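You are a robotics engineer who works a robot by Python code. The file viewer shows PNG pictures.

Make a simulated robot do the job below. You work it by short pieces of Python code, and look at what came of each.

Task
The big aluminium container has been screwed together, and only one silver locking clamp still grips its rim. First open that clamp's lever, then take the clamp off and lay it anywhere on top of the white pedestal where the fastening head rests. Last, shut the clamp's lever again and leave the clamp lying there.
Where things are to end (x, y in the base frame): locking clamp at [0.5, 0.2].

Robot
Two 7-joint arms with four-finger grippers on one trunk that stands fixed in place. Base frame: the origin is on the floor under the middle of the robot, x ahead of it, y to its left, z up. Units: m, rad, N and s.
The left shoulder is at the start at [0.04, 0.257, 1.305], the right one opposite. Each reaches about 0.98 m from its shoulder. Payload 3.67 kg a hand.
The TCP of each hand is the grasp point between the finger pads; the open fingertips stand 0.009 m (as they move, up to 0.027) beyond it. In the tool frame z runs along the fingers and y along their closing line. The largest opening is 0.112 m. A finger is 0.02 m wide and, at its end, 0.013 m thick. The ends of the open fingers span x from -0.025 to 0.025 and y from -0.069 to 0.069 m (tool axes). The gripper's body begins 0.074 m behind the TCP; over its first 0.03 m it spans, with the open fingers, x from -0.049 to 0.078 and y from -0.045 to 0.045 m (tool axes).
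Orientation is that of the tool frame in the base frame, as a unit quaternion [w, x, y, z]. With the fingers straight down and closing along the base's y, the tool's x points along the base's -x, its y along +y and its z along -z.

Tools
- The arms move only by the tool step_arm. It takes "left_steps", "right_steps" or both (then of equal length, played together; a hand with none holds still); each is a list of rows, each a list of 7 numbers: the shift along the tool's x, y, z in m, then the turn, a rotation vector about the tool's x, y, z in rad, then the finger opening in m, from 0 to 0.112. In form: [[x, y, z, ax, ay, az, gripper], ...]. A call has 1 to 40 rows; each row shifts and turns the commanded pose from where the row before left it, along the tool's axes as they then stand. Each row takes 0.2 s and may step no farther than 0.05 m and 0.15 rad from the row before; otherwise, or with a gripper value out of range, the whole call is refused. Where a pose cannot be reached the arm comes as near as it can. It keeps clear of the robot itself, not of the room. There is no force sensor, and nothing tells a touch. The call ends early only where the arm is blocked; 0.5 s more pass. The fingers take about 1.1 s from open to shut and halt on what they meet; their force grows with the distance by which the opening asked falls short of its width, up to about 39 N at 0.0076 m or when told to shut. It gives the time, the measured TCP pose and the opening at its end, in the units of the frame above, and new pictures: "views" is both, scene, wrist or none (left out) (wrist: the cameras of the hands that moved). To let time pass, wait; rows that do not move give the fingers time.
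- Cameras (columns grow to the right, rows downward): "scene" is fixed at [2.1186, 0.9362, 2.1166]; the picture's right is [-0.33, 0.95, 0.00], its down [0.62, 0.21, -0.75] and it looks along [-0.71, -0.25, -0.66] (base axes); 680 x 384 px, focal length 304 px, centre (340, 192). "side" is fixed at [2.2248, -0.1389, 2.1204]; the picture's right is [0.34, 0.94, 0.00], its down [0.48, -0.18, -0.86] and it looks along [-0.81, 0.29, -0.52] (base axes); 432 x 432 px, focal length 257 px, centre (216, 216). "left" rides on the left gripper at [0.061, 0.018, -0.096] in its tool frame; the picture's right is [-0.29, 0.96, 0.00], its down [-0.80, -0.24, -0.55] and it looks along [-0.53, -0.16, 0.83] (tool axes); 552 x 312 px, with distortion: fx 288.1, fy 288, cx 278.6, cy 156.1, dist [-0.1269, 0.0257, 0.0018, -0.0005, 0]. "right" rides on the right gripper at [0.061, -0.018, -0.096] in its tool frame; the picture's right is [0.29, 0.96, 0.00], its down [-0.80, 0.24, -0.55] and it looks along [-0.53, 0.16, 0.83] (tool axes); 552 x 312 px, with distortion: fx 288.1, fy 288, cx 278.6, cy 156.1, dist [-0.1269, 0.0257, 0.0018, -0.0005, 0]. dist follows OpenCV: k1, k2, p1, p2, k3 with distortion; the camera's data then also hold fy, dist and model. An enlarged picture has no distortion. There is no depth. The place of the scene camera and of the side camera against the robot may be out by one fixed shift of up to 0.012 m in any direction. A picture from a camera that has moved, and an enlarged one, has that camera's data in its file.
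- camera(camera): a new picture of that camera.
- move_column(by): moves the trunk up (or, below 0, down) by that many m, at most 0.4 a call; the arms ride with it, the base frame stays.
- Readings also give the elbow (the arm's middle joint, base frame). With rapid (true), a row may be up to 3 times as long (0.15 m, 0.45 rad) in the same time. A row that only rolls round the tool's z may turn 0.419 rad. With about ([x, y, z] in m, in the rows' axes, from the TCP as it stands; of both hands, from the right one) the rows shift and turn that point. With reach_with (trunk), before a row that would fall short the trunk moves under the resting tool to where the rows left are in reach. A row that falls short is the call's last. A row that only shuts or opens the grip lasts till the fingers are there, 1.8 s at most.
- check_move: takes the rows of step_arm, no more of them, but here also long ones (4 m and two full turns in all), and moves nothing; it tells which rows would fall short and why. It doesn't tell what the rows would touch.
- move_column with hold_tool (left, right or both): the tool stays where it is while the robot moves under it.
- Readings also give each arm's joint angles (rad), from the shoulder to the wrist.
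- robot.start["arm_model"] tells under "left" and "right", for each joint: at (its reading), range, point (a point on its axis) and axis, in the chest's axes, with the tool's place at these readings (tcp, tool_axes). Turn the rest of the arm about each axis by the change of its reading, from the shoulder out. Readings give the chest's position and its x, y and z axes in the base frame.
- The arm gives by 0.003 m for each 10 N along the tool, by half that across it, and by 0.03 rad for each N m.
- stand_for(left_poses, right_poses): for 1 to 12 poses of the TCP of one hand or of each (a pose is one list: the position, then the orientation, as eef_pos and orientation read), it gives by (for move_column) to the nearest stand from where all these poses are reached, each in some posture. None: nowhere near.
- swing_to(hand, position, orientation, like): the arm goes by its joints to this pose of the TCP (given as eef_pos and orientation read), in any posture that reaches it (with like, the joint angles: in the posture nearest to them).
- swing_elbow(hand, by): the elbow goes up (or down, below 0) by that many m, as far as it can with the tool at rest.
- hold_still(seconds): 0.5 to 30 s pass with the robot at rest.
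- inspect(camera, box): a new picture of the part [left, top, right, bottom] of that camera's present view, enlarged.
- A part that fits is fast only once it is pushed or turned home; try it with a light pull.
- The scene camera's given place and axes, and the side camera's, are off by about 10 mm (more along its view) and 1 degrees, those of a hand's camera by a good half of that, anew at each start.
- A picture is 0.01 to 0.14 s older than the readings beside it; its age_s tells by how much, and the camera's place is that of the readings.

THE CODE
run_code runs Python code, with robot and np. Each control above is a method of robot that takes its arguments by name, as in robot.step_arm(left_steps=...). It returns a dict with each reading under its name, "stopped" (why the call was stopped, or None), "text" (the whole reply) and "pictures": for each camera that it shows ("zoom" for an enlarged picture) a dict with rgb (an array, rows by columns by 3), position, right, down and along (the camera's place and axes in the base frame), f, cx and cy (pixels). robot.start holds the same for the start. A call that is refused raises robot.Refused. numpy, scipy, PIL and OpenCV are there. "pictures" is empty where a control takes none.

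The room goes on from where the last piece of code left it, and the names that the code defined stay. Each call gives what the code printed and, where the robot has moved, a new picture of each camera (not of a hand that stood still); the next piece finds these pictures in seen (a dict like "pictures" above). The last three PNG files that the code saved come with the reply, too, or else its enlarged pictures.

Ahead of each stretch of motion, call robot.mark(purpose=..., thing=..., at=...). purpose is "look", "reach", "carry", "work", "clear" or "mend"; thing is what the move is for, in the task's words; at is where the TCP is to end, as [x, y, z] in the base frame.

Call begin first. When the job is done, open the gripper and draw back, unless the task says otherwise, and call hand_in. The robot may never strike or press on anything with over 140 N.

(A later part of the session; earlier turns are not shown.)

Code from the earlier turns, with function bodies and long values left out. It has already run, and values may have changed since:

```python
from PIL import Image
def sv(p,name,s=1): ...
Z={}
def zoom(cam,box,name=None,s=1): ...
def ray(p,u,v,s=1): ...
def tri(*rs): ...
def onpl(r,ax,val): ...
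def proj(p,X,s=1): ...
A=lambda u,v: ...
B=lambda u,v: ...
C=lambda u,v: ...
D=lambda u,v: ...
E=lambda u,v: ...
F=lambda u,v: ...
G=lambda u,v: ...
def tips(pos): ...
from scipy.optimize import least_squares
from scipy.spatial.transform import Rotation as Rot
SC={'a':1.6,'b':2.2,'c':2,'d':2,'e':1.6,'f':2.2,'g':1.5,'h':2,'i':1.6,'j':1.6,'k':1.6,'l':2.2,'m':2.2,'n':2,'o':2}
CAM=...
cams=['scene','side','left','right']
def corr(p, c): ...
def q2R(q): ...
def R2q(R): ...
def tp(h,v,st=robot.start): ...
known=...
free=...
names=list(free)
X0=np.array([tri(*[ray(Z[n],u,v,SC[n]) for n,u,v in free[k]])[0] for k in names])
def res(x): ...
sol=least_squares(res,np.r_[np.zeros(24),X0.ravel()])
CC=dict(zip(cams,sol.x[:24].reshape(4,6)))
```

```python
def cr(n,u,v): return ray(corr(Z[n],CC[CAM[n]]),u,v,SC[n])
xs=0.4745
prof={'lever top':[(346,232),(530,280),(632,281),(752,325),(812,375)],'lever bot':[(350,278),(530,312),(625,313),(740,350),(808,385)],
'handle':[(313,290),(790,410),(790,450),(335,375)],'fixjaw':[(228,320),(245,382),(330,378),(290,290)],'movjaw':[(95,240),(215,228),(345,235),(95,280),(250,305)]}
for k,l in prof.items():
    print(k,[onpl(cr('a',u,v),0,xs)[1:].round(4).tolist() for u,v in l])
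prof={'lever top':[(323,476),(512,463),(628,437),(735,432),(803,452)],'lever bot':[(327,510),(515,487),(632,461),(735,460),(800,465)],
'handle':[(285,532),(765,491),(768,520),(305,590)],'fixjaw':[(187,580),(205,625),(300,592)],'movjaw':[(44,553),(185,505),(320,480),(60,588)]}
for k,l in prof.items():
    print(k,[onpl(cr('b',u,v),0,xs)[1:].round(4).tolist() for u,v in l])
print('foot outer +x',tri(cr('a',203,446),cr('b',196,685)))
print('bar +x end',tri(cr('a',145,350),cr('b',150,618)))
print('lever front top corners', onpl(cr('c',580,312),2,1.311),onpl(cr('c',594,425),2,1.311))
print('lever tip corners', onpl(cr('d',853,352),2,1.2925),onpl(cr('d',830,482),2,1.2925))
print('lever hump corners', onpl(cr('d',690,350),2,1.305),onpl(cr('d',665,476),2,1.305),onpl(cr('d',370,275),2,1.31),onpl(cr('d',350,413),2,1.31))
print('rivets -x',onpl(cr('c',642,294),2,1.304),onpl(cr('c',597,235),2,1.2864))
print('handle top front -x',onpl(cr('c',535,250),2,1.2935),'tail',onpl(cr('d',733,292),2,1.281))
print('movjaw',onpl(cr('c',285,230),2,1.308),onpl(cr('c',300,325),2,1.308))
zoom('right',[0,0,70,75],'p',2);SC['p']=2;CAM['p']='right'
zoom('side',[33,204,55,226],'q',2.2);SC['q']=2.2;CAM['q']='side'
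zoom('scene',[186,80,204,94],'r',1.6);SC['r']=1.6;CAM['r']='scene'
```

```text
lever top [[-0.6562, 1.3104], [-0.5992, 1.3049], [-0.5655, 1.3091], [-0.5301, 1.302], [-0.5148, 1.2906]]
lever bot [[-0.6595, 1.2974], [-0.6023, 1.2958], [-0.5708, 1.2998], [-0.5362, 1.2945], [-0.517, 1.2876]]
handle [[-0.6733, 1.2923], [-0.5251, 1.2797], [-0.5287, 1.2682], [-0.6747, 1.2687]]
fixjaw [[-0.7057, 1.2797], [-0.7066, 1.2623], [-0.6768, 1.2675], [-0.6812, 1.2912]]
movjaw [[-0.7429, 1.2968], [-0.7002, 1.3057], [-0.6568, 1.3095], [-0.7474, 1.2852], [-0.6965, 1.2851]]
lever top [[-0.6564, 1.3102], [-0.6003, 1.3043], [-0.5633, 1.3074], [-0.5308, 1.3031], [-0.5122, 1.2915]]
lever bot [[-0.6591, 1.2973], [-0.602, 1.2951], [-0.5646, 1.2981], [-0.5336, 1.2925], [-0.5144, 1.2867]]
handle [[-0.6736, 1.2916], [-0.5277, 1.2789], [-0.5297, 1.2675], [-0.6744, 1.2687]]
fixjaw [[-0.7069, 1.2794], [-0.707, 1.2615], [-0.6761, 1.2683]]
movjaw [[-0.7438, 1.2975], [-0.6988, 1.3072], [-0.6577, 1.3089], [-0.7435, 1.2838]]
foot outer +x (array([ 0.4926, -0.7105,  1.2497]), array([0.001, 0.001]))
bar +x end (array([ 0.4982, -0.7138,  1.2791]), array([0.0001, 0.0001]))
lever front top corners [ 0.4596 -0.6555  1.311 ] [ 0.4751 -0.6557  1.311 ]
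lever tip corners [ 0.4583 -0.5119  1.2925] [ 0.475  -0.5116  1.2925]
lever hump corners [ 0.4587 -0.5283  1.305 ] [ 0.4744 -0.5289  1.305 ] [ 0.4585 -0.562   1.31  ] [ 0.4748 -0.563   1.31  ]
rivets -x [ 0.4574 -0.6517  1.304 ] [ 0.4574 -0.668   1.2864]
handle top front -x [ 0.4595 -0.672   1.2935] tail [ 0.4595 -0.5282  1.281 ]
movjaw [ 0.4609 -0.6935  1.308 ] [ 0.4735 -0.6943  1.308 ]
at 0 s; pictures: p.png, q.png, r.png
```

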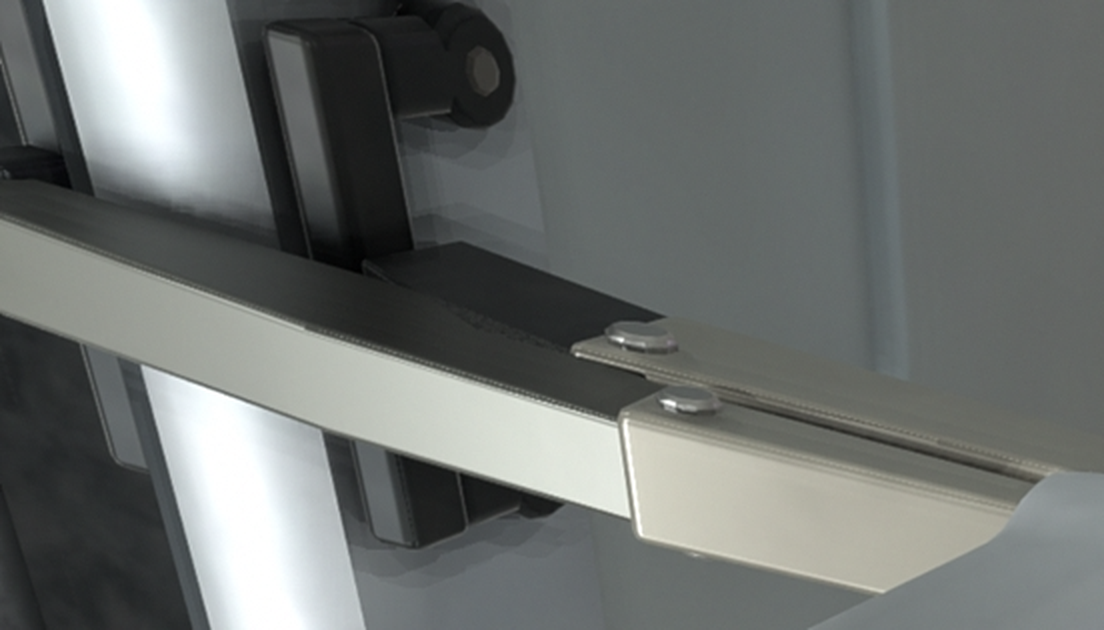

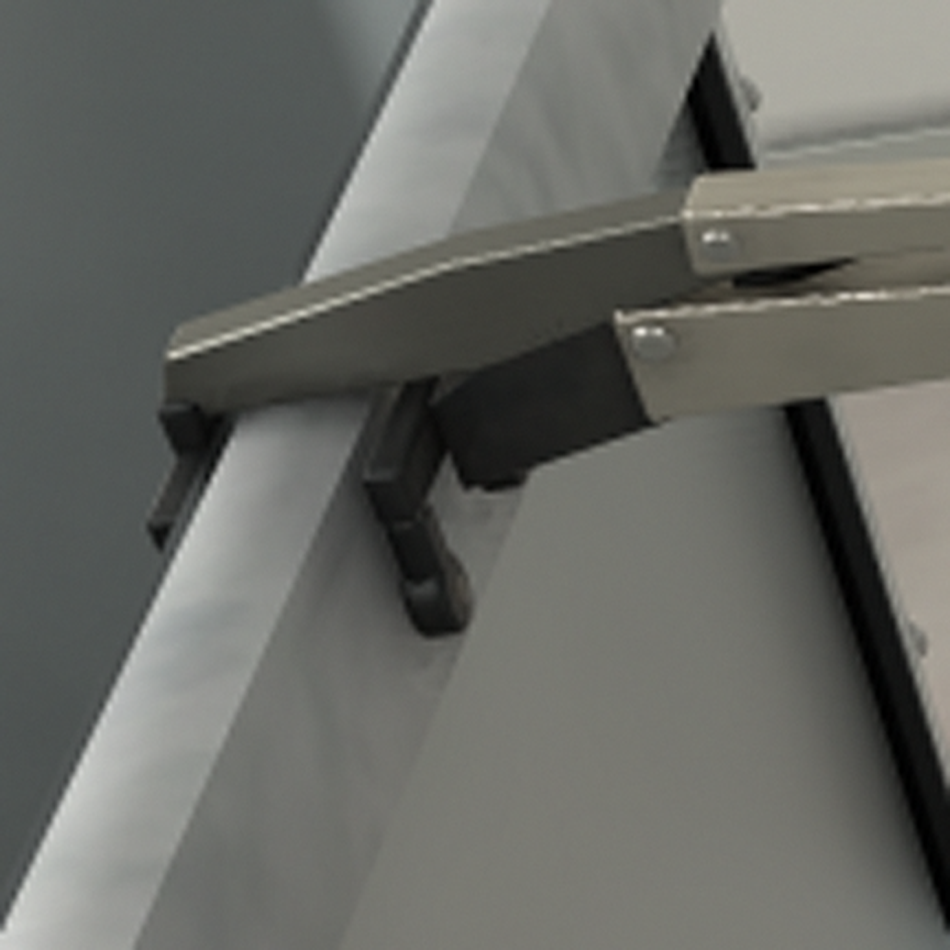

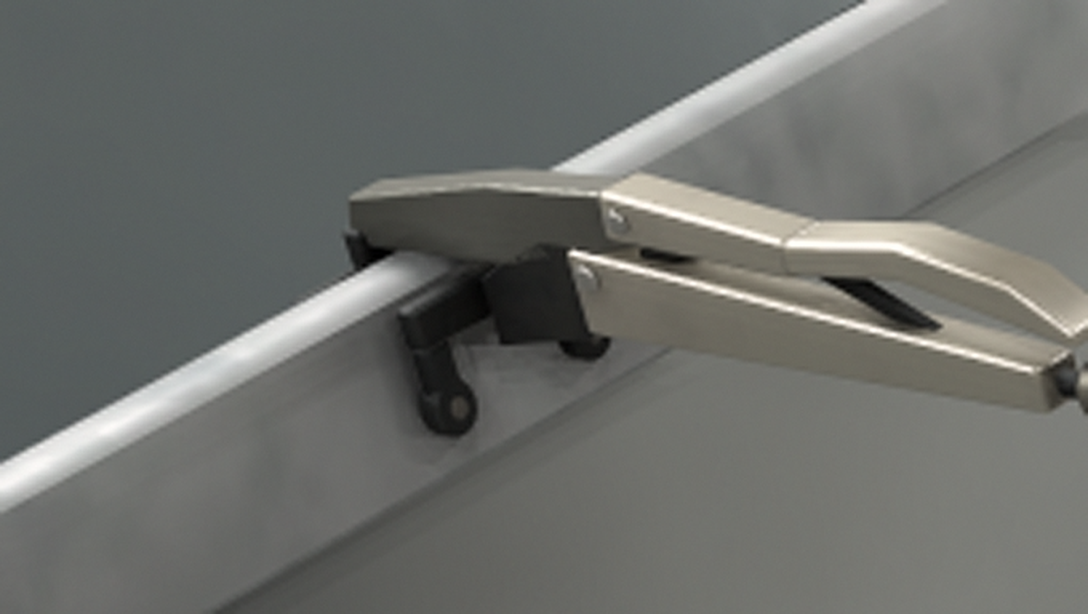

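```python
from scipy.spatial.transform import Slerp
CMD={h:(np.array(robot.start[h+'_eef_pos']),q2R(robot.start[h+'_orientation'])) for h in('left','right')}
def Rx(d): return Rot.from_euler('x',d,degrees=True).as_matrix()
def Rz(d): return Rot.from_euler('z',d,degrees=True).as_matrix()
def rows_from(start,poses):
    p,R=start;out=[]
    for p2,R2,g in poses:
        out.append([float(v) for v in list(R.T@(np.array(p2)-p))+list(Rot.from_matrix(R.T@R2).as_rotvec())+[g]])
        p,R=np.array(p2),R2
    return out
def slerp(R0,R1,t): return R0@Rot.from_rotvec(t*Rot.from_matrix(R0.T@R1).as_rotvec()).as_matrix()
def bez(P,t):
    P=[np.array(p,float) for p in P]
    while len(P)>1: P=[(1-t)*a+t*b for a,b in zip(P[:-1],P[1:])]
    return P[0]
def ease(t): return 0.5*t+0.5*(3*t*t-2*t**3)
def path(h,ctrl,R1,g0,g1,n,rot_end=1.0,start=None,g_span=(0,1)):
    p0,R0=start or CMD[h];out=[]
    for i in range(1,n+1):
        t=i/n
        out.append((bez([p0]+list(ctrl),ease(t)),slerp(R0,R1,ease(min(1,t/rot_end))),float(g0+(g1-g0)*np.clip((t-g_span[0])/(g_span[1]-g_span[0]),0,1))))
    return out
RD=np.array([[0,-1,0],[-1,0,0],[0,0,-1.]]).T   # fingers down, camera on -y side
RH=np.array([[0,0,1],[-1,0,0],[0,-1,0.]]).T    # fingers along -y, camera on top
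RR=Rx(7)@RD
print(RR)
PIV=np.array([0.467,-0.653,1.304])
def lever_pose(a,b,G0=np.array([0.467,-0.538,1.299])):
    P=PIV+Rx(a)@(G0-PIV);R=Rx(b)@RH
    return P+R@np.array([0.015,0,-0.004]),R
for nm,Rl in(('top',RH),('below',RH@Rz(180))):
    L=path('left',[[0.45,-0.25,1.42],[0.467,-0.47,1.325]],Rl,0.112,0.05,20)
    L+=[(lever_pose(0,0)[0],Rl,0.05)]+[(lever_pose(a,0)[0],Rl,0.0) for a in(10,20,30,40,50)]
    Rr=path('right',[[0.467,-0.66,1.45],[0.467,-0.668,1.36]],RR,0.112,0.05,20)+[(np.array([0.467,-0.665,1.292]),RR,0.05)]*6
    r=robot.check_move(left_steps=rows_from(CMD['left'],L),right_steps=rows_from(CMD['right'],Rr))
    print(nm,r['text'])
zt=0.998
print('edge -x',[onpl(cr('e',u,v),2,zt).round(3) for u,v in[(353,160),(720,231),(1085,296)]])
print('edge -y',[onpl(cr('f',u,v),2,zt).round(3) for u,v in[(77,310),(185,590),(270,810)]], [onpl(cr('h',u,v),2,zt).round(3) for u,v in[(22,5),(104,620)]])
print('head block',[onpl(cr('h',u,v),2,1.04).round(3) for u,v in[(496,258),(622,265)]])
print('hose',[onpl(cr('f',u,v),2,1.005).round(3) for u,v in[(292,385),(265,480),(275,620)]],[onpl(cr('o',u,v),2,1.005).round(3) for u,v in[(795,262),(768,330)]])
```

```text
[[ 0.     -1.      0.    ]
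 [-0.9925  0.      0.1219]
 [-0.1219  0.     -0.9925]]
top left hand would fall short: row 21, 22, 23, 24, 25, 26 (row 21: joint 2 at its end (1 is at the shoulder); short by 0.014 m and 0.0 rad; no clear posture reaches the last pose from here; with reach_with the robot looks for a place from which the rows are in reach)
below left hand would fall short: row 21, 22, 23, 24, 25, 26 (row 21: joint 2 at its end (1 is at the shoulder); short by 0.018 m and 0.0 rad; no clear posture reaches the last pose from here; with reach_with the robot looks for a place from which the rows are in reach)
edge -x [array([0.391, 0.12 , 0.998]), array([0.396, 0.56 , 0.998]), array([0.39 , 0.956, 0.998])]
edge -y [array([0.391, 0.118, 0.998]), array([0.902, 0.115, 0.998]), array([1.183, 0.113, 0.998])] [array([0.417, 0.118, 0.998]), array([0.721, 0.117, 0.998])]
head block [array([0.569, 0.297, 1.04 ]), array([0.588, 0.351, 1.04 ])]
hose [array([0.629, 0.299, 1.005]), array([0.778, 0.227, 1.005]), array([0.978, 0.178, 1.005])] [array([0.774, 0.24 , 1.005]), array([0.882, 0.198, 1.005])]
at 0 s; pictures: scene, side
```

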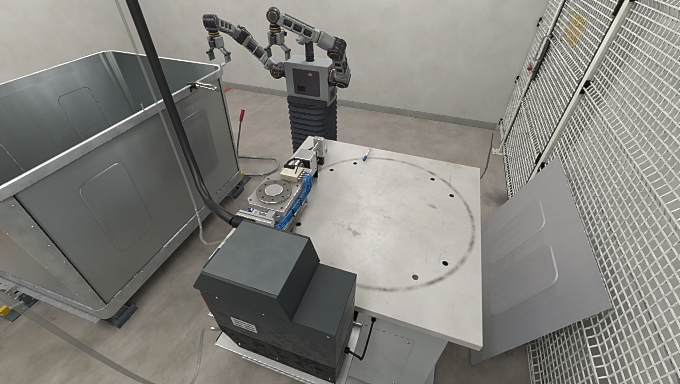

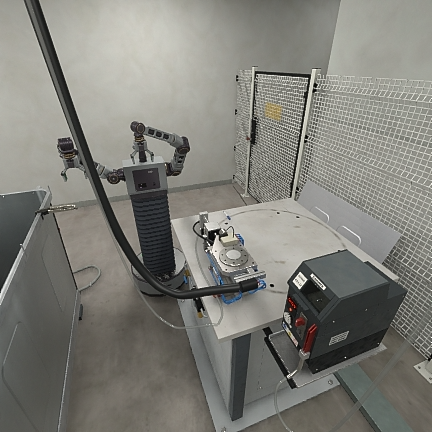

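```python
AM=robot.start['arm_model']
CH=np.array(robot.start['chest position']);CA=np.array(robot.start['chest axes']).T
def fk(h,q,dz=0,pts=False):
    m=AM[h];R=np.eye(3);t=np.zeros(3);P=[]
    for i in range(7):
        a=np.array(m['axis'][i]);a/=np.linalg.norm(a);p=np.array(m['point'][i])
        P.append(R@p+t)
        Ri=Rot.from_rotvec(a*(q[i]-m['at'][i])).as_matrix()
        t=R@(p-Ri@p)+t;R=R@Ri
    pos=CH+[0,0,dz]+CA@(R@np.array(m['tcp'])+t);Rt=CA@R@np.array(m['tool_axes']).T
    if pts: return pos,Rt,[CH+[0,0,dz]+CA@p for p in P]
    return pos,Rt
def ik(h,p,R,q0,dz=0,w=0.002):
    rg=np.array(AM[h]['range']);q0=np.clip(q0,rg[:,0]+0.021,rg[:,1]-0.021)
    def f(q):
        a,b=fk(h,q,dz);return np.r_[a-p,0.3*Rot.from_matrix(b@R.T).as_rotvec(),w*(q-q0)]
    s=least_squares(f,q0,bounds=(rg[:,0]+0.02,rg[:,1]-0.02))
    return s.x,np.linalg.norm(s.fun[:3]),np.linalg.norm(s.fun[3:6])/0.3
print(fk('left',AM['left']['at']),fk('right',AM['right']['at'])[0])
for nm,Rl in(('top',RH),('below',RH@Rz(180))):
    q=np.array(AM['left']['at'])
    for p,R,g in path('left',[[0.45,-0.25,1.42],[0.467,-0.47,1.325]],Rl,0.112,0.05,10): q,e,er=ik('left',p,R,q)
    print(nm,q,e)
    for z in(1.31,1.38):
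      for y in(-0.50,-0.52,-0.53,-0.54,-0.55):
        q2,e,er=ik('left',np.array([0.467,y,z]),Rl,q);print(z,y,q2.round(2),round(e,4),round(er,3),fk('left',q2,pts=True)[2][3])
for z in(1.31,1.38):
  for y in(-0.51,-0.52,-0.525,-0.53):
    L=path('left',[[0.45,-0.25,1.42],[0.467,-0.47,1.325]],RH,0.112,0.05,20)+[(np.array([0.467,-0.505,1.31]),RH,0.05),(np.array([0.467,y,z]),RH,0.05)]
    Rr=path('right',[[0.467,-0.66,1.45],[0.467,-0.668,1.36]],RR,0.112,0.05,20)+[(np.array([0.467,-0.665,1.292]),RR,0.05)]*2
    print(z,y,robot.check_move(left_steps=rows_from(CMD['left'],L),right_steps=rows_from(CMD['right'],Rr))['text'])
```

```text
(array([ 0.4239, -0.025 ,  1.5373]), array([[-1.    , -0.0002,  0.0025],
       [-0.0002,  1.    , -0.001 ],
       [-0.0025, -0.001 , -1.    ]])) [ 0.4145 -0.4632  1.4734]
top [ 1.5592 -0.2447 -1.5064  1.1714 -0.3865  0.1662 -1.2162] 1.9724720480011833e-06
1.31 -0.5 [ 1.51 -0.35 -1.49  1.04 -0.4   0.2  -1.26] 0.0 0.0 [0.3588 0.1069 1.2889]
1.31 -0.52 [ 1.58 -0.38 -1.56  0.99 -0.03  0.19 -1.53] 0.0093 0.006 [0.354  0.0962 1.3072]
1.31 -0.53 [ 1.58 -0.38 -1.57  1.   -0.02  0.17 -1.54] 0.0187 0.012 [0.354  0.0962 1.3078]
1.31 -0.54 [ 1.58 -0.38 -1.57  1.01 -0.02  0.16 -1.55] 0.0281 0.017 [0.354  0.0962 1.308 ]
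1.31 -0.55 [ 1.58 -0.38 -1.57  1.02 -0.02  0.15 -1.55] 0.0375 0.021 [0.354  0.0962 1.3082]
1.38 -0.5 [ 1.68 -0.35 -1.49  1.01 -0.35  0.22 -1.15] 0.0 0.0 [0.3561 0.1048 1.342 ]
1.38 -0.52 [ 1.74 -0.38 -1.57  0.98 -0.02  0.2  -1.38] 0.0111 0.008 [0.3494 0.0962 1.3583]
1.38 -0.53 [ 1.74 -0.38 -1.57  0.99 -0.02  0.19 -1.39] 0.0203 0.013 [0.3494 0.0962 1.3587]
1.38 -0.54 [ 1.74 -0.38 -1.57  1.   -0.01  0.17 -1.39] 0.0297 0.018 [0.3493 0.0962 1.3588]
1.38 -0.55 [ 1.74 -0.38 -1.57  1.01 -0.01  0.16 -1.39] 0.0391 0.023 [0.3493 0.0962 1.3589]
below [ 1.8369 -0.2688 -1.8133  1.1716 -2.0458 -0.2635 -2.3203] 8.824389167856878e-06
1.31 -0.5 [ 1.82 -0.38 -1.85  1.04 -2.06 -0.3  -2.28] 0.0 0.0 [0.3477 0.0988 1.3739]
1.31 -0.52 [ 1.63 -0.38 -1.63  1.   -2.84 -0.19 -1.78] 0.0097 0.007 [0.3536 0.0962 1.322 ]
1.31 -0.53 [ 1.63 -0.38 -1.63  1.01 -2.84 -0.18 -1.79] 0.0189 0.013 [0.3536 0.0962 1.3208]
1.31 -0.54 [ 1.62 -0.38 -1.62  1.02 -2.84 -0.16 -1.8 ] 0.0282 0.018 [0.3537 0.0962 1.3196]
1.31 -0.55 [ 1.62 -0.38 -1.62  1.02 -2.84 -0.15 -1.8 ] 0.0376 0.023 [0.3537 0.0962 1.3185]
1.38 -0.5 [ 1.97 -0.38 -1.85  1.01 -2.13 -0.31 -2.05] 0.0 0.0 [0.3332 0.0973 1.4192]
1.38 -0.52 [ 1.8  -0.38 -1.63  0.98 -2.84 -0.21 -1.62] 0.0114 0.009 [0.3466 0.0962 1.3729]
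1.38 -0.53 [ 1.79 -0.38 -1.63  0.99 -2.84 -0.19 -1.62] 0.0206 0.015 [0.3469 0.0962 1.3717]
1.38 -0.54 [ 1.79 -0.38 -1.62  1.   -2.84 -0.18 -1.63] 0.0299 0.02 [0.3471 0.0962 1.3706]
1.38 -0.55 [ 1.78 -0.38 -1.62  1.01 -2.84 -0.16 -1.64] 0.0392 0.025 [0.3473 0.0962 1.3695]
1.31 -0.51 every row is in reach
1.31 -0.52 every row is in reach
1.31 -0.525 left hand would fall short: row 22 (row 22: joint 2 at its end (1 is at the shoulder); short by 0.006 m and 0.0 rad; no clear posture reaches the last pose from here; it does with the tool turned by [0.0, 0.0, 0.262] rad about the base axes; with reach_with the robot looks for a place from which the rows are in reach)
1.31 -0.53 left hand would fall short: row 22 (row 22: joint 2 at its end (1 is at the shoulder); short by 0.011 m and 0.0 rad; no clear posture reaches the last pose from here; with reach_with the robot looks for a place from which the rows are in reach)
1.38 -0.51 every row is in reach
1.38 -0.52 every row is in reach
1.38 -0.525 left hand would fall short: row 22 (row 22: joint 2 at its end (1 is at the shoulder); short by 0.018 m and 0.0 rad; no clear posture reaches the last pose from here; it does with the tool turned by [0.0, 0.0, 0.262] rad about the base axes; with reach_with the robot looks for a place from which the rows are in reach)
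1.38 -0.53 left hand would fall short: row 22 (row 22: joint 2 at its end (1 is at the shoulder); short by 0.029 m and 0.0 rad; no clear posture reaches the last pose from here; with reach_with the robot looks for a place from which the rows are in reach)
at 0 s; pictures: scene, side
```

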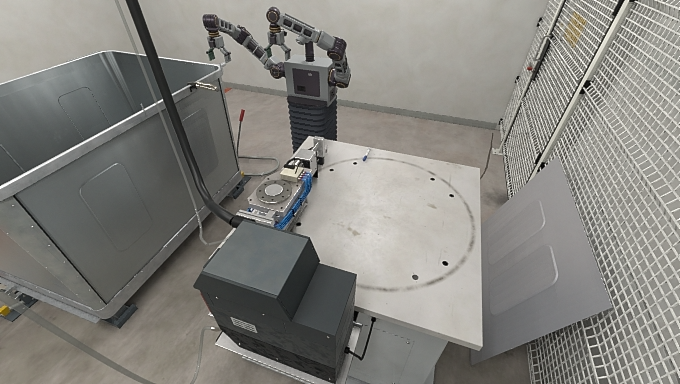

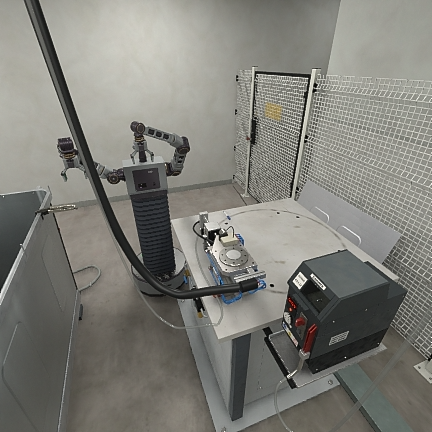

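```python
RL0=Rx(-5)@RD
TIPZ=0.026
tipc=np.array([0.467,-0.566,1.290])
pR0=tipc-RL0[:,2]*TIPZ
def lev(a,piv=PIV): return piv+Rx(a)@(pR0-piv),Rx(a)@RL0
pL=np.array([0.467,-0.511,1.256])
Lp=path('left',[[0.44,-0.22,1.42],[0.467,-0.33,1.258],[0.467,-0.452,1.256]],RH,0.112,0.05,20,rot_end=0.9)
Rp=path('right',[[0.45,-0.55,1.46],pR0-RL0[:,2]*0.05],RL0,0.112,0.046,20)
L=Lp+[(pL,RH,0.05),(pL,RH,0.018)]+[(pL,RH,0.018)]*7
Rr=Rp+[(pR0,RL0,0.046),(pR0,RL0,0.016)]+[(*lev(a),0.016) for a in(15,30,45,55)]+[(np.array([0.467,-0.66,1.38]),RR,0.05),(np.array([0.467,-0.665,1.292]),RR,0.05),(np.array([0.467,-0.665,1.292]),RR,0.016)]
print(robot.check_move(left_steps=rows_from(CMD['left'],L),right_steps=rows_from(CMD['right'],Rr))['text'])
for h,P in(('left',Lp),('right',Rp)):
    r=np.array(rows_from(CMD[h],P));print(np.linalg.norm(r[:,:3],axis=1).max(),np.linalg.norm(r[:,3:6],axis=1).max())
q=np.array(AM['right']['at'])
for p,R,g in Rr[3::4]+Rr[-7:]:
    q,e,er=ik('right',p,R,q);print(p,q.round(2),round(e,4),fk('right',q,pts=True)[2][3])
for yaw in(0,30,60,90):
    q2=q.copy()
    for p,R,g in path('right',[[0.47,-0.6,1.42],[0.52,0.1,1.35],[0.55,0.19,1.045]],Rz(yaw)@RD,0,0,10,start=(np.array([0.467,-0.665,1.35]),RR)):
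        q2,e,er=ik('right',p,R,q2)
    print(yaw,q2.round(2),round(e,4),fk('right',q2,pts=True)[2][3])
```

```text
right hand would fall short: row 26 (row 26: joint 5, 6 at its end (1 is at the shoulder); short by 0.007 m and 0.07 rad; another posture of the arm reaches the last pose; with reach_with the robot looks for a place from which the rows are in reach)
0.03453230281438148 0.1450849830875945
0.009267877743974761 0.0981025972907199
[ 0.4288 -0.4893  1.4644] [ 0.01  2.2   0.41  1.51  2.21 -1.95 -0.05] 0.0 [ 0.0679 -0.533   1.522 ]
[ 0.4407 -0.5183  1.4502] [-0.05  2.16  0.43  1.46  2.13 -1.96 -0.45] 0.0 [ 0.0791 -0.541   1.5095]
[ 0.4524 -0.5417  1.4246] [-0.09  2.11  0.45  1.46  2.04 -1.95 -0.87] 0.0 [ 0.0863 -0.5513  1.4927]
[ 0.4615 -0.5548  1.3924] [-0.12  2.04  0.45  1.5   1.96 -1.91 -1.22] 0.0 [ 0.0887 -0.5624  1.4734]
[ 0.467  -0.5594  1.3657] [-0.13  1.99  0.45  1.54  1.91 -1.88 -1.44] 0.0 [ 0.0886 -0.5706  1.4575]
[ 0.467  -0.5816  1.3589] [-0.26  1.91  0.52  1.24  2.28 -1.93 -1.58] 0.0 [ 0.101  -0.5824  1.4248]
[ 0.467 -0.665  1.292] [-0.22  1.86  0.4   1.27  1.92 -1.83 -1.73] 0.0 [ 0.0935 -0.5892  1.4087]
[ 0.467  -0.5699  1.3386] [-0.16  1.9   0.45  1.44  2.05 -1.87 -1.5 ] 0.0 [ 0.0888 -0.584   1.4259]
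[ 0.467  -0.5816  1.3589] [-0.26  1.91  0.51  1.24  2.28 -1.93 -1.58] 0.0 [ 0.1007 -0.582   1.426 ]
[ 0.467  -0.5983  1.3755] [-0.33  2.    0.39  1.01  2.61 -1.99 -1.71] 0.0 [ 0.1182 -0.5713  1.4429]
[ 0.467  -0.6115  1.3839] [-0.31  2.02  0.23  0.95  2.84 -1.99 -1.76] 0.0098 [ 0.1186 -0.5693  1.4472]
[ 0.467 -0.66   1.38 ] [-0.16  2.23  0.05  1.1   2.34 -1.78 -1.89] 0.0 [ 0.1072 -0.5321  1.5144]
[ 0.467 -0.665  1.292] [-0.1   2.13 -0.05  1.27  2.27 -1.62 -1.85] 0.0 [ 0.0912 -0.5546  1.4862]
[ 0.467 -0.665  1.292] [-0.1   2.13 -0.05  1.27  2.27 -1.62 -1.85] 0.0 [ 0.0912 -0.5546  1.4862]
0 [-1.13  2.55  1.13  2.02  1.79 -0.87 -0.25] 0.2005 [ 0.3239 -0.4291  1.4231]
30 [-1.13  2.55  1.13  2.02  1.79 -0.87 -0.77] 0.2005 [ 0.3239 -0.4291  1.4231]
60 [-1.13  2.55  1.13  2.02  1.79 -0.87 -1.3 ] 0.2004 [ 0.3239 -0.4291  1.4231]
90 [-1.13  2.55  1.13  2.02  1.79 -0.87 -1.82] 0.2004 [ 0.3239 -0.4291  1.4231]
at 0 s; pictures: scene, side
```

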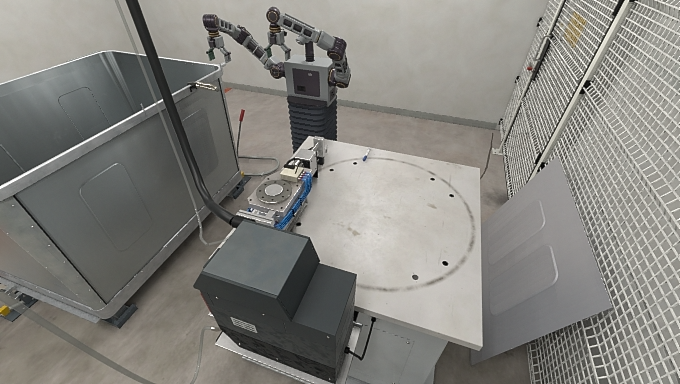

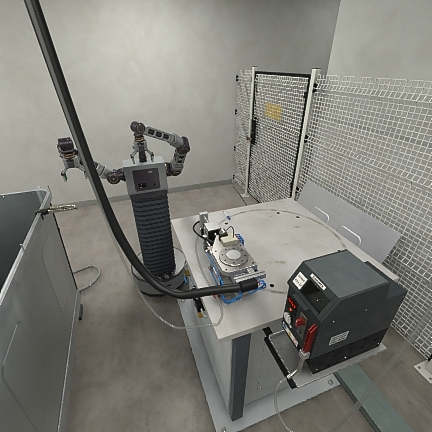

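```python
rng=np.random.default_rng(0)
def enum(h,p,R,dz,n=60):
    rg=np.array(AM[h]['range']);out=[]
    for i in range(n):
        q0=rng.uniform(rg[:,0],rg[:,1])
        q,e,er=ik(h,p,R,q0,dz,w=0.0003)
        if e<0.001 and er<0.005: out.append(q)
    return sorted(out,key=lambda q:(np.sign(q[5]),q[1]))
pB=np.array([0.467,-0.665,1.292])
for nm,(p,R) in (('lever0',lev(0)),('body',(pB,RR)),('place',(np.array([0.54,0.19,1.045]),Rz(45)@RD))):
    for dz in(0,0.085):
        print(nm,dz)
        s=enum('right',p,R,dz,40)
        for q in s[::max(1,len(s)//9)]: print('  ',q.round(2),fk('right',q,dz,pts=True)[2][3].round(2))
```

```text
lever0 0
   [ 2.14 -0.34  1.65  1.62 -2.14 -1.57 -2.86] [ 0.33 -0.17  1.49]
   [ 2.71 -0.09  2.3   1.62 -2.81 -1.23 -2.44] [ 0.21 -0.25  1.62]
   [ 2.61  1.38 -2.18  1.62  1.68 -1.99 -1.38] [ 0.1  -0.6   1.38]
   [-0.54  1.76  0.96  1.62  1.68 -1.99 -1.38] [ 0.1  -0.6   1.38]
   [ 0.01  2.09  0.12  1.62  2.02 -1.67 -1.47] [ 0.07 -0.56  1.48]
   [ 1.92 -0.33  1.41  1.62  1.2   1.73  0.2 ] [ 0.36 -0.17  1.43]
   [ 1.63 -0.23  1.08  1.62  1.46  1.99  0.13] [ 0.39 -0.2   1.34]
   [ 2.9   1.31 -2.54  1.62 -1.38  1.91  1.75] [ 0.09 -0.59  1.4 ]
   [ 2.6   1.38 -2.18  1.62 -1.46  1.99  1.76] [ 0.1  -0.6   1.38]
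   [-0.43  1.78  0.83  1.62 -1.44  1.96  1.76] [ 0.1  -0.59  1.38]
   [-0.2   1.85  0.53  1.62 -1.36  1.89  1.74] [ 0.09 -0.59  1.41]
   [-0.03  2.55 -0.24  1.62 -0.67  1.35  1.42] [ 0.08 -0.46  1.59]
lever0 0.085
   [ 2.54  1.49 -2.24  1.74  1.6  -1.87 -1.36] [ 0.09 -0.6   1.42]
   [-0.14  1.73  0.37  1.74  1.68 -1.79 -1.36] [ 0.08 -0.6   1.45]
   [ 0.    2.22 -0.14  1.74  2.11 -1.37 -1.5 ] [ 0.07 -0.54  1.6 ]
   [ 1.85 -0.37  1.52  1.74  1.27  1.59  0.18] [ 0.37 -0.16  1.49]
   [ 1.52 -0.3   1.18  1.74  1.54  1.87  0.13] [ 0.38 -0.18  1.39]
   [ 1.4  -0.24  1.04  1.74  1.66  1.99  0.13] [ 0.39 -0.2   1.35]
   [2.72 0.04 2.44 1.74 0.2  1.01 0.81] [ 0.2  -0.29  1.7 ]
   [ 1.65  1.5  -1.31  1.74 -1.6   1.93  1.79] [ 0.09 -0.6   1.4 ]
   [-0.    2.25 -0.15  1.74 -1.    1.35  1.62] [ 0.07 -0.53  1.61]
   [-0.08  2.49 -0.28  1.74 -0.74  1.18  1.48] [ 0.09 -0.48  1.66]
body 0
   [ 2.28  0.11  1.88  1.27 -2.32 -1.6  -2.79] [ 0.31 -0.32  1.52]
   [ 2.35  1.41 -1.96  1.27  1.7  -1.99 -1.69] [ 0.11 -0.6   1.36]
   [ 2.35  1.41 -1.96  1.27  1.7  -1.99 -1.69] [ 0.11 -0.6   1.36]
   [-0.54  1.76  0.87  1.27  1.76 -1.94 -1.7 ] [ 0.1  -0.6   1.37]
   [-0.18  1.89  0.32  1.27  1.96 -1.81 -1.74] [ 0.09 -0.59  1.42]
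   [1.9  0.08 1.42 1.27 1.31 1.9  0.18] [ 0.37 -0.31  1.42]
   [1.8  0.1  1.3  1.27 1.44 1.99 0.16] [ 0.38 -0.32  1.39]
   [1.8  0.1  1.3  1.27 1.44 1.99 0.16] [ 0.38 -0.32  1.39]
   [ 2.8   0.49  2.54  1.27 -0.09  1.4   0.86] [ 0.17 -0.44  1.58]
   [ 2.35  1.41 -1.96  1.27 -1.44  1.99  1.45] [ 0.11 -0.6   1.36]
   [-0.12  2.23 -0.16  1.27 -0.74  1.56  1.23] [ 0.1  -0.54  1.51]
   [-0.26  2.55 -0.48  1.27 -0.27  1.42  0.97] [ 0.14 -0.47  1.57]
body 0.085
   [ 0.73  1.41 -0.3   1.37  1.49 -1.99 -1.68] [ 0.11 -0.6   1.36]
   [ 1.46  1.51 -1.15  1.37  1.63 -1.88 -1.68] [ 0.09 -0.6   1.4 ]
   [-0.15  1.74  0.27  1.37  1.84 -1.73 -1.7 ] [ 0.08 -0.6   1.45]
   [1.65 0.06 1.36 1.37 1.55 1.91 0.13] [ 0.39 -0.31  1.42]
   [1.57 0.08 1.27 1.37 1.65 1.99 0.13] [ 0.39 -0.32  1.4 ]
   [2.66 0.44 2.45 1.37 0.1  1.22 0.74] [ 0.21 -0.42  1.65]
   [ 2.74  1.47 -2.55  1.37 -1.39  1.79  1.45] [ 0.08 -0.6   1.43]
   [ 2.42  1.5  -2.18  1.37 -1.44  1.83  1.46] [ 0.09 -0.6   1.42]
   [ 1.75  1.51 -1.47  1.37 -1.49  1.87  1.46] [ 0.09 -0.61  1.4 ]
   [-0.49  1.66  0.7   1.37 -1.41  1.81  1.46] [ 0.09 -0.6   1.42]
   [-0.19  2.29 -0.33  1.37 -0.62  1.33  1.16] [ 0.11 -0.53  1.6 ]
   [-0.35  2.55 -0.54  1.37 -0.2   1.23  0.92] [ 0.16 -0.47  1.64]
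place 0
   [ 0.93 -0.36 -0.78  1.12  0.47 -1.99 -1.4 ] [ 0.31 -0.11  1.13]
   [ 1.12 -0.22 -1.07  1.12  0.89 -1.86 -1.23] [ 0.35 -0.15  1.17]
   [ 1.68 -0.15 -1.82  1.12  1.79 -1.38 -1.12] [ 0.38 -0.17  1.34]
   [ 1.67 -0.15 -1.8   1.12  1.76 -1.4  -1.12] [ 0.38 -0.17  1.33]
   [ 1.55 -0.13 -1.64  1.12  1.58 -1.5  -1.1 ] [ 0.38 -0.18  1.29]
   [ 0.93 -0.37 -0.78  1.12 -2.68  1.99  1.74] [ 0.31 -0.11  1.13]
   [ 0.93 -0.37 -0.78  1.12 -2.68  1.99  1.74] [ 0.31 -0.11  1.13]
   [ 0.93 -0.37 -0.78  1.12 -2.68  1.99  1.74] [ 0.31 -0.11  1.13]
   [ 0.95 -0.35 -0.81  1.12 -2.63  1.98  1.76] [ 0.31 -0.11  1.13]
   [ 1.96 -0.28 -2.21  1.12 -0.84  1.14  1.9 ] [ 0.35 -0.13  1.41]
   [ 1.15 -0.21 -1.11  1.12 -2.2   1.83  1.93] [ 0.35 -0.16  1.18]
   [ 1.17 -0.2  -1.13  1.12 -2.17  1.82  1.94] [ 0.36 -0.16  1.18]
   [ 1.72 -0.16 -1.88  1.12 -1.28  1.34  2.01] [ 0.38 -0.17  1.35]
   [ 1.63 -0.14 -1.75  1.12 -1.44  1.43  2.03] [ 0.38 -0.18  1.32]
   [ 1.54 -0.13 -1.63  1.12 -1.57  1.51  2.04] [ 0.38 -0.18  1.29]
place 0.085
   [ 0.79 -0.38 -0.75  1.06  0.31 -1.86 -1.48] [ 0.28 -0.1   1.18]
   [ 0.82 -0.35 -0.82  1.06  0.4  -1.85 -1.44] [ 0.29 -0.11  1.19]
   [ 1.59 -0.2  -1.94  1.06  1.77 -1.26 -1.14] [ 0.38 -0.16  1.38]
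   [ 1.28 -0.15 -1.5   1.06  1.26 -1.53 -1.15] [ 0.37 -0.17  1.29]
   [ 1.33 -0.15 -1.57  1.06  1.35 -1.48 -1.14] [ 0.37 -0.17  1.31]
   [ 0.98 -0.24 -1.06  1.06 -2.41  1.76  1.84] [ 0.33 -0.14  1.22]
   [ 0.98 -0.24 -1.06  1.06 -2.41  1.76  1.84] [ 0.33 -0.15  1.22]
   [ 1.63 -0.21 -2.    1.06 -1.29  1.22  2.  ] [ 0.38 -0.15  1.4 ]
   [ 1.58 -0.19 -1.93  1.06 -1.38  1.27  2.01] [ 0.38 -0.16  1.38]
   [ 1.1  -0.18 -1.25  1.06 -2.17  1.67  1.92] [ 0.35 -0.16  1.25]
   [ 1.53 -0.18 -1.86  1.06 -1.46  1.31  2.01] [ 0.38 -0.16  1.37]
   [ 1.31 -0.15 -1.54  1.06 -1.83  1.5   2.  ] [ 0.37 -0.17  1.3 ]
   [ 1.32 -0.15 -1.56  1.06 -1.81  1.49  2.  ] [ 0.37 -0.17  1.31]
at 0 s; pictures: none, as the robot has not moved
```

```python
pre=[(*lev(0),0.016),(*lev(35),0.016),(np.array([0.467,-0.66,1.38]),RR,0.05),(pB,RR,0.05),(pB+[0,0,0.07],RR,0.016)]
Lpre=[(np.array([0.467,-0.45,1.256]),RH,0.05),(pL,RH,0.05),(pL,RH,0.05),(pL,RH,0.05),(np.array([0.45,-0.35,1.26]),RH,0.05)]
def trial(name,way):
    Rr=pre+way
    L=Lpre+[(np.array([0.42,0.0,1.3]),Rz(45)@RH,0.05),(np.array([0.42,0.5,1.3]),Rz(90)@RH,0.05)]
    L+= [L[-1]]*(len(Rr)-len(L))
    r=robot.check_move(left_steps=rows_from(CMD['left'],L),right_steps=rows_from(CMD['right'],Rr))
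    print(name,r['text'],[k for k in r if k not in('text','pictures','stopped')])
P=lambda *a:np.array(a,float)
for yaw in(0,45):
  Rf=Rz(yaw)@RD
  trial('direct',[(P(0.467,-0.55,1.36),RR,0),(P(0.48,-0.3,1.28),slerp(RR,Rf,.4),0),(P(0.5,-0.05,1.18),slerp(RR,Rf,.8),0),(P(0.54,0.19,1.12),Rf,0),(P(0.54,0.19,1.045),Rf,0)])
  trial('low',[(P(0.467,-0.58,1.35),RR,0),(P(0.48,-0.45,1.15),slerp(RR,Rf,.3),0),(P(0.5,-0.25,1.11),slerp(RR,Rf,.6),0),(P(0.54,0.19,1.11),Rf,0),(P(0.54,0.19,1.045),Rf,0)])
  trial('out',[(P(0.5,-0.58,1.35),RR,0),(P(0.62,-0.45,1.2),slerp(RR,Rf,.3),0),(P(0.62,-0.25,1.13),slerp(RR,Rf,.6),0),(P(0.54,0.19,1.11),Rf,0),(P(0.54,0.19,1.045),Rf,0)])
```

```text
direct left hand would fall short: row 6, 7, 8, 9, 10 (row 6: joint 4 at its end (1 is at the shoulder); short by 0.08 m and 0.175 rad; the last pose is in reach with the trunk moved by -0.1 m; with reach_with the robot looks for a place from which the rows are in reach)
right hand would fall short: row 8, 9, 10 (row 8: joint 1, 2 at its end (1 is at the shoulder); short by 0.004 m and 0.0 rad; another posture of the arm reaches the last pose; with reach_with the robot looks for a place from which the rows are in reach) ['left hand would fall short', 'right hand would fall short']
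low left hand would fall short: row 6, 7, 8, 9, 10 (row 6: joint 4 at its end (1 is at the shoulder); short by 0.08 m and 0.175 rad; the last pose is in reach with the trunk moved by -0.1 m; with reach_with the robot looks for a place from which the rows are in reach)
right hand would fall short: row 9, 10 (row 9: joint 1, 2 at its end (1 is at the shoulder); short by 0.263 m and 0.035 rad; another posture of the arm reaches the last pose; with reach_with the robot looks for a place from which the rows are in reach) ['left hand would fall short', 'right hand would fall short']
out left hand would fall short: row 6, 7, 8, 9, 10 (row 6: joint 4 at its end (1 is at the shoulder); short by 0.08 m and 0.175 rad; the last pose is in reach with the trunk moved by -0.1 m; with reach_with the robot looks for a place from which the rows are in reach)
right hand would fall short: row 9, 10 (row 9: joint 1, 2 at its end (1 is at the shoulder); short by 0.319 m and 0.035 rad; another posture of the arm reaches the last pose; with reach_with the robot looks for a place from which the rows are in reach) ['left hand would fall short', 'right hand would fall short']
direct left hand would fall short: row 6, 7, 8, 9, 10 (row 6: joint 4 at its end (1 is at the shoulder); short by 0.08 m and 0.175 rad; the last pose is in reach with the trunk moved by -0.1 m; with reach_with the robot looks for a place from which the rows are in reach)
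right hand would fall short: row 8, 9, 10 (row 8: joint 1, 2 at its end (1 is at the shoulder); short by 0.005 m and 0.0 rad; another posture of the arm reaches the last pose; with reach_with the robot looks for a place from which the rows are in reach) ['left hand would fall short', 'right hand would fall short']
low left hand would fall short: row 6, 7, 8, 9, 10 (row 6: joint 4 at its end (1 is at the shoulder); short by 0.08 m and 0.175 rad; the last pose is in reach with the trunk moved by -0.1 m; with reach_with the robot looks for a place from which the rows are in reach)
right hand would fall short: row 9, 10 (row 9: joint 1, 2 at its end (1 is at the shoulder); short by 0.264 m and 0.192 rad; another posture of the arm reaches the last pose; with reach_with the robot looks for a place from which the rows are in reach) ['left hand would fall short', 'right hand would fall short']
out left hand would fall short: row 6, 7, 8, 9, 10 (row 6: joint 4 at its end (1 is at the shoulder); short by 0.08 m and 0.175 rad; the last pose is in reach with the trunk moved by -0.1 m; with reach_with the robot looks for a place from which the rows are in reach)
right hand would fall short: row 9, 10 (row 9: joint 1, 2 at its end (1 is at the shoulder); short by 0.321 m and 0.227 rad; another posture of the arm reaches the last pose; with reach_with the robot looks for a place from which the rows are in reach) ['left hand would fall short', 'right hand would fall short']
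at 0 s; pictures: scene, side
```

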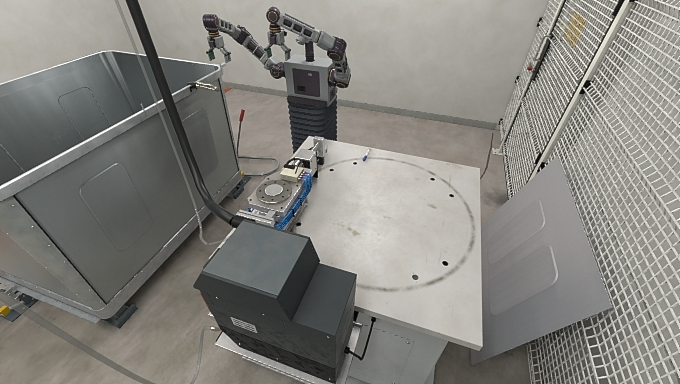

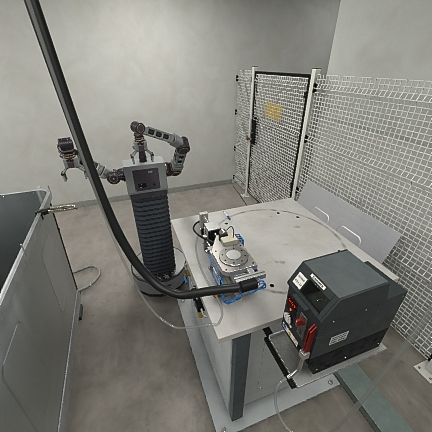

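```python
LAST={}
def go(left=None,right=None,views='both',**kw):
    a={}
    if left: a['left_steps']=rows_from(CMD['left'],left)
    if right: a['right_steps']=rows_from(CMD['right'],right)
    r=robot.step_arm(views=views,**a,**kw)
    for h,Pp in(('left',left),('right',right)):
        if Pp: CMD[h]=(np.array(Pp[-1][0],float),Pp[-1][1])
    rep(r);return r
def rep(r):
    LAST.update(r)
    print('t',r['time_s'],'stopped',r['stopped'],'chest',r.get('chest position'))
    for h in('left','right'):
        p=np.array(r[h+'_eef_pos']);R=q2R(r[h+'_orientation'])
        print(h,p,'err',(p-CMD[h][0]).round(4),Rot.from_matrix(R@CMD[h][1].T).as_rotvec().round(3),'open',r[h+'_opening'],np.array(r[h+'_joint angles']).round(2))
robot.mark(purpose='reach',thing='locking clamp: its lever (right hand) and its handle (left hand)',at=[float(v) for v in pR0])
r=go(Lp,Rp)
print(r['text'])
```

```text
t 5.4 stopped None chest [0.0054, -0.0057, 1.3034]
left [ 0.4637 -0.4513  1.2584] err [-0.0033  0.0007  0.0024] [-0.003 -0.001 -0.001] open 0.0495 [ 1.42 -0.17 -1.52  1.28 -0.37  0.13 -1.37]
right [ 0.4644 -0.5598  1.367 ] err [-0.0026 -0.0004  0.0013] [ 0.002 -0.003 -0.007] open 0.0454 [-0.01  2.08  0.28  1.57  2.   -1.82 -1.45]
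time_s: 5.4
left_eef_pos: [0.4637, -0.4513, 1.2584]
left_orientation: [0.501, 0.499, -0.5, 0.501]
left_opening: 0.0495
left_joint angles: [1.419, -0.168, -1.518, 1.283, -0.372, 0.129, -1.367]
left_elbow: [0.3783, 0.1655, 1.2513]
right_eef_pos: [0.4644, -0.5598, 1.367]
right_orientation: [-0.029, -0.704, 0.709, -0.031]
right_opening: 0.0454
right_joint angles: [-0.01, 2.075, 0.284, 1.567, 2.0, -1.817, -1.45]
right_elbow: [0.0733, -0.5597, 1.4827]
left joints allow a turn about the tool's z of: [2.269, -5.585]
right joints allow a turn about the tool's z of: [4.712, -1.571]
trunk travel left (down, up): [-0.425, 0.089]
chest position: [0.0054, -0.0057, 1.3034]
chest axes: [[1.0, 0.0, -0.004], [0.0, 1.0, 0.0031], [0.004, -0.0031, 1.0]]
at 5 s; pictures: scene, right, left, side
```

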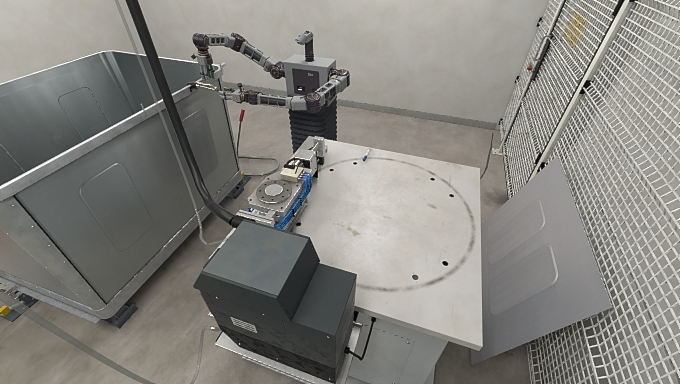

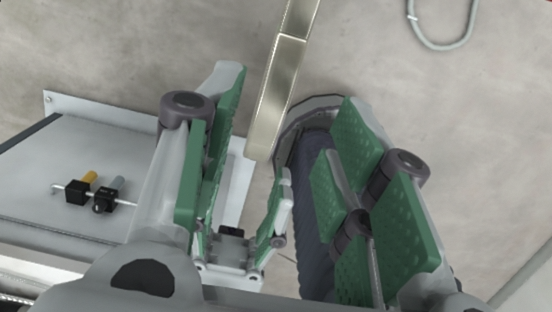

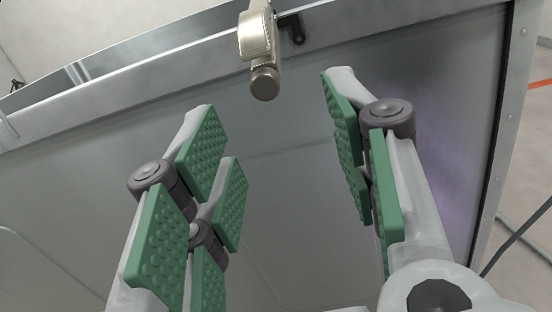

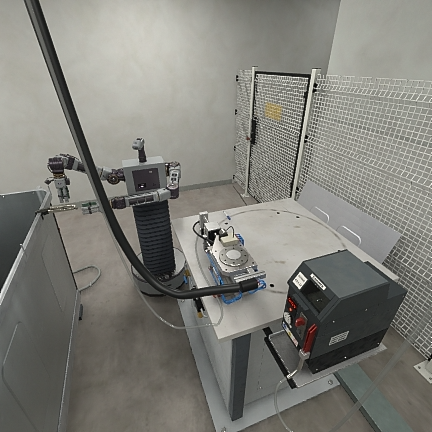

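```python
from PIL import ImageDraw
def zz(cam,box,n,s,segs=None,pts=None):
    z=zoom(cam,box,n,s);SC[n]=s;CAM[n]=cam
    if segs is not None or pts is not None:
        im=Image.open(n+'.png');d=ImageDraw.Draw(im);p=corr(z,CC[cam])
        for sg in segs or []:
            uv=proj(p,np.array(sg),s);d.line([tuple(a) for a in uv],fill=(255,0,0),width=1)
        for X in (pts if pts is not None else []):
            u,v=proj(p,X,s)[0];d.ellipse([u-3,v-3,u+3,v+3],outline=(0,0,255))
        im.save(n+'.png')
    return z
levtop=[(-0.6563,1.3103),(-0.5998,1.3046),(-0.564,1.3085),(-0.5303,1.3025),(-0.512,1.2915)]
levbot=[(-0.5145,1.287),(-0.535,1.2935),(-0.567,1.299),(-0.602,1.2955),(-0.6593,1.2973),(-0.6563,1.3103)]
hand=[(-0.6735,1.292),(-0.5265,1.2793),(-0.529,1.268),(-0.6745,1.2687),(-0.6735,1.292)]
def o3(l,x): return [[x,y,z] for y,z in l]
knob=[[0.467+0.009*np.cos(t),-0.5035,1.2732+0.009*np.sin(t)] for t in np.linspace(0,2*np.pi,20)]
def ftips(h,tz=0.027):
    g=LAST[h+'_opening']/2
    return [tp(h,[x,s*g,tz],LAST) for x in(-.025,-.005,.005,.025) for s in(-1,1)]
zz('left',[170,0,390,130],'l1',2,[o3(levtop,0.459),o3(levtop,0.475),knob],ftips('left'))
zz('right',[170,20,420,210],'r1',2,[o3(levtop,0.459),o3(levtop,0.475),knob],ftips('right')+ftips('left'))
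zz('side',[38,180,92,234],'s1',2.2,[o3(levtop+levbot,0.475),o3(hand,0.475),knob],ftips('right')+ftips('left'))
```

```text
at 5 s; pictures: l1.png, r1.png, s1.png
```

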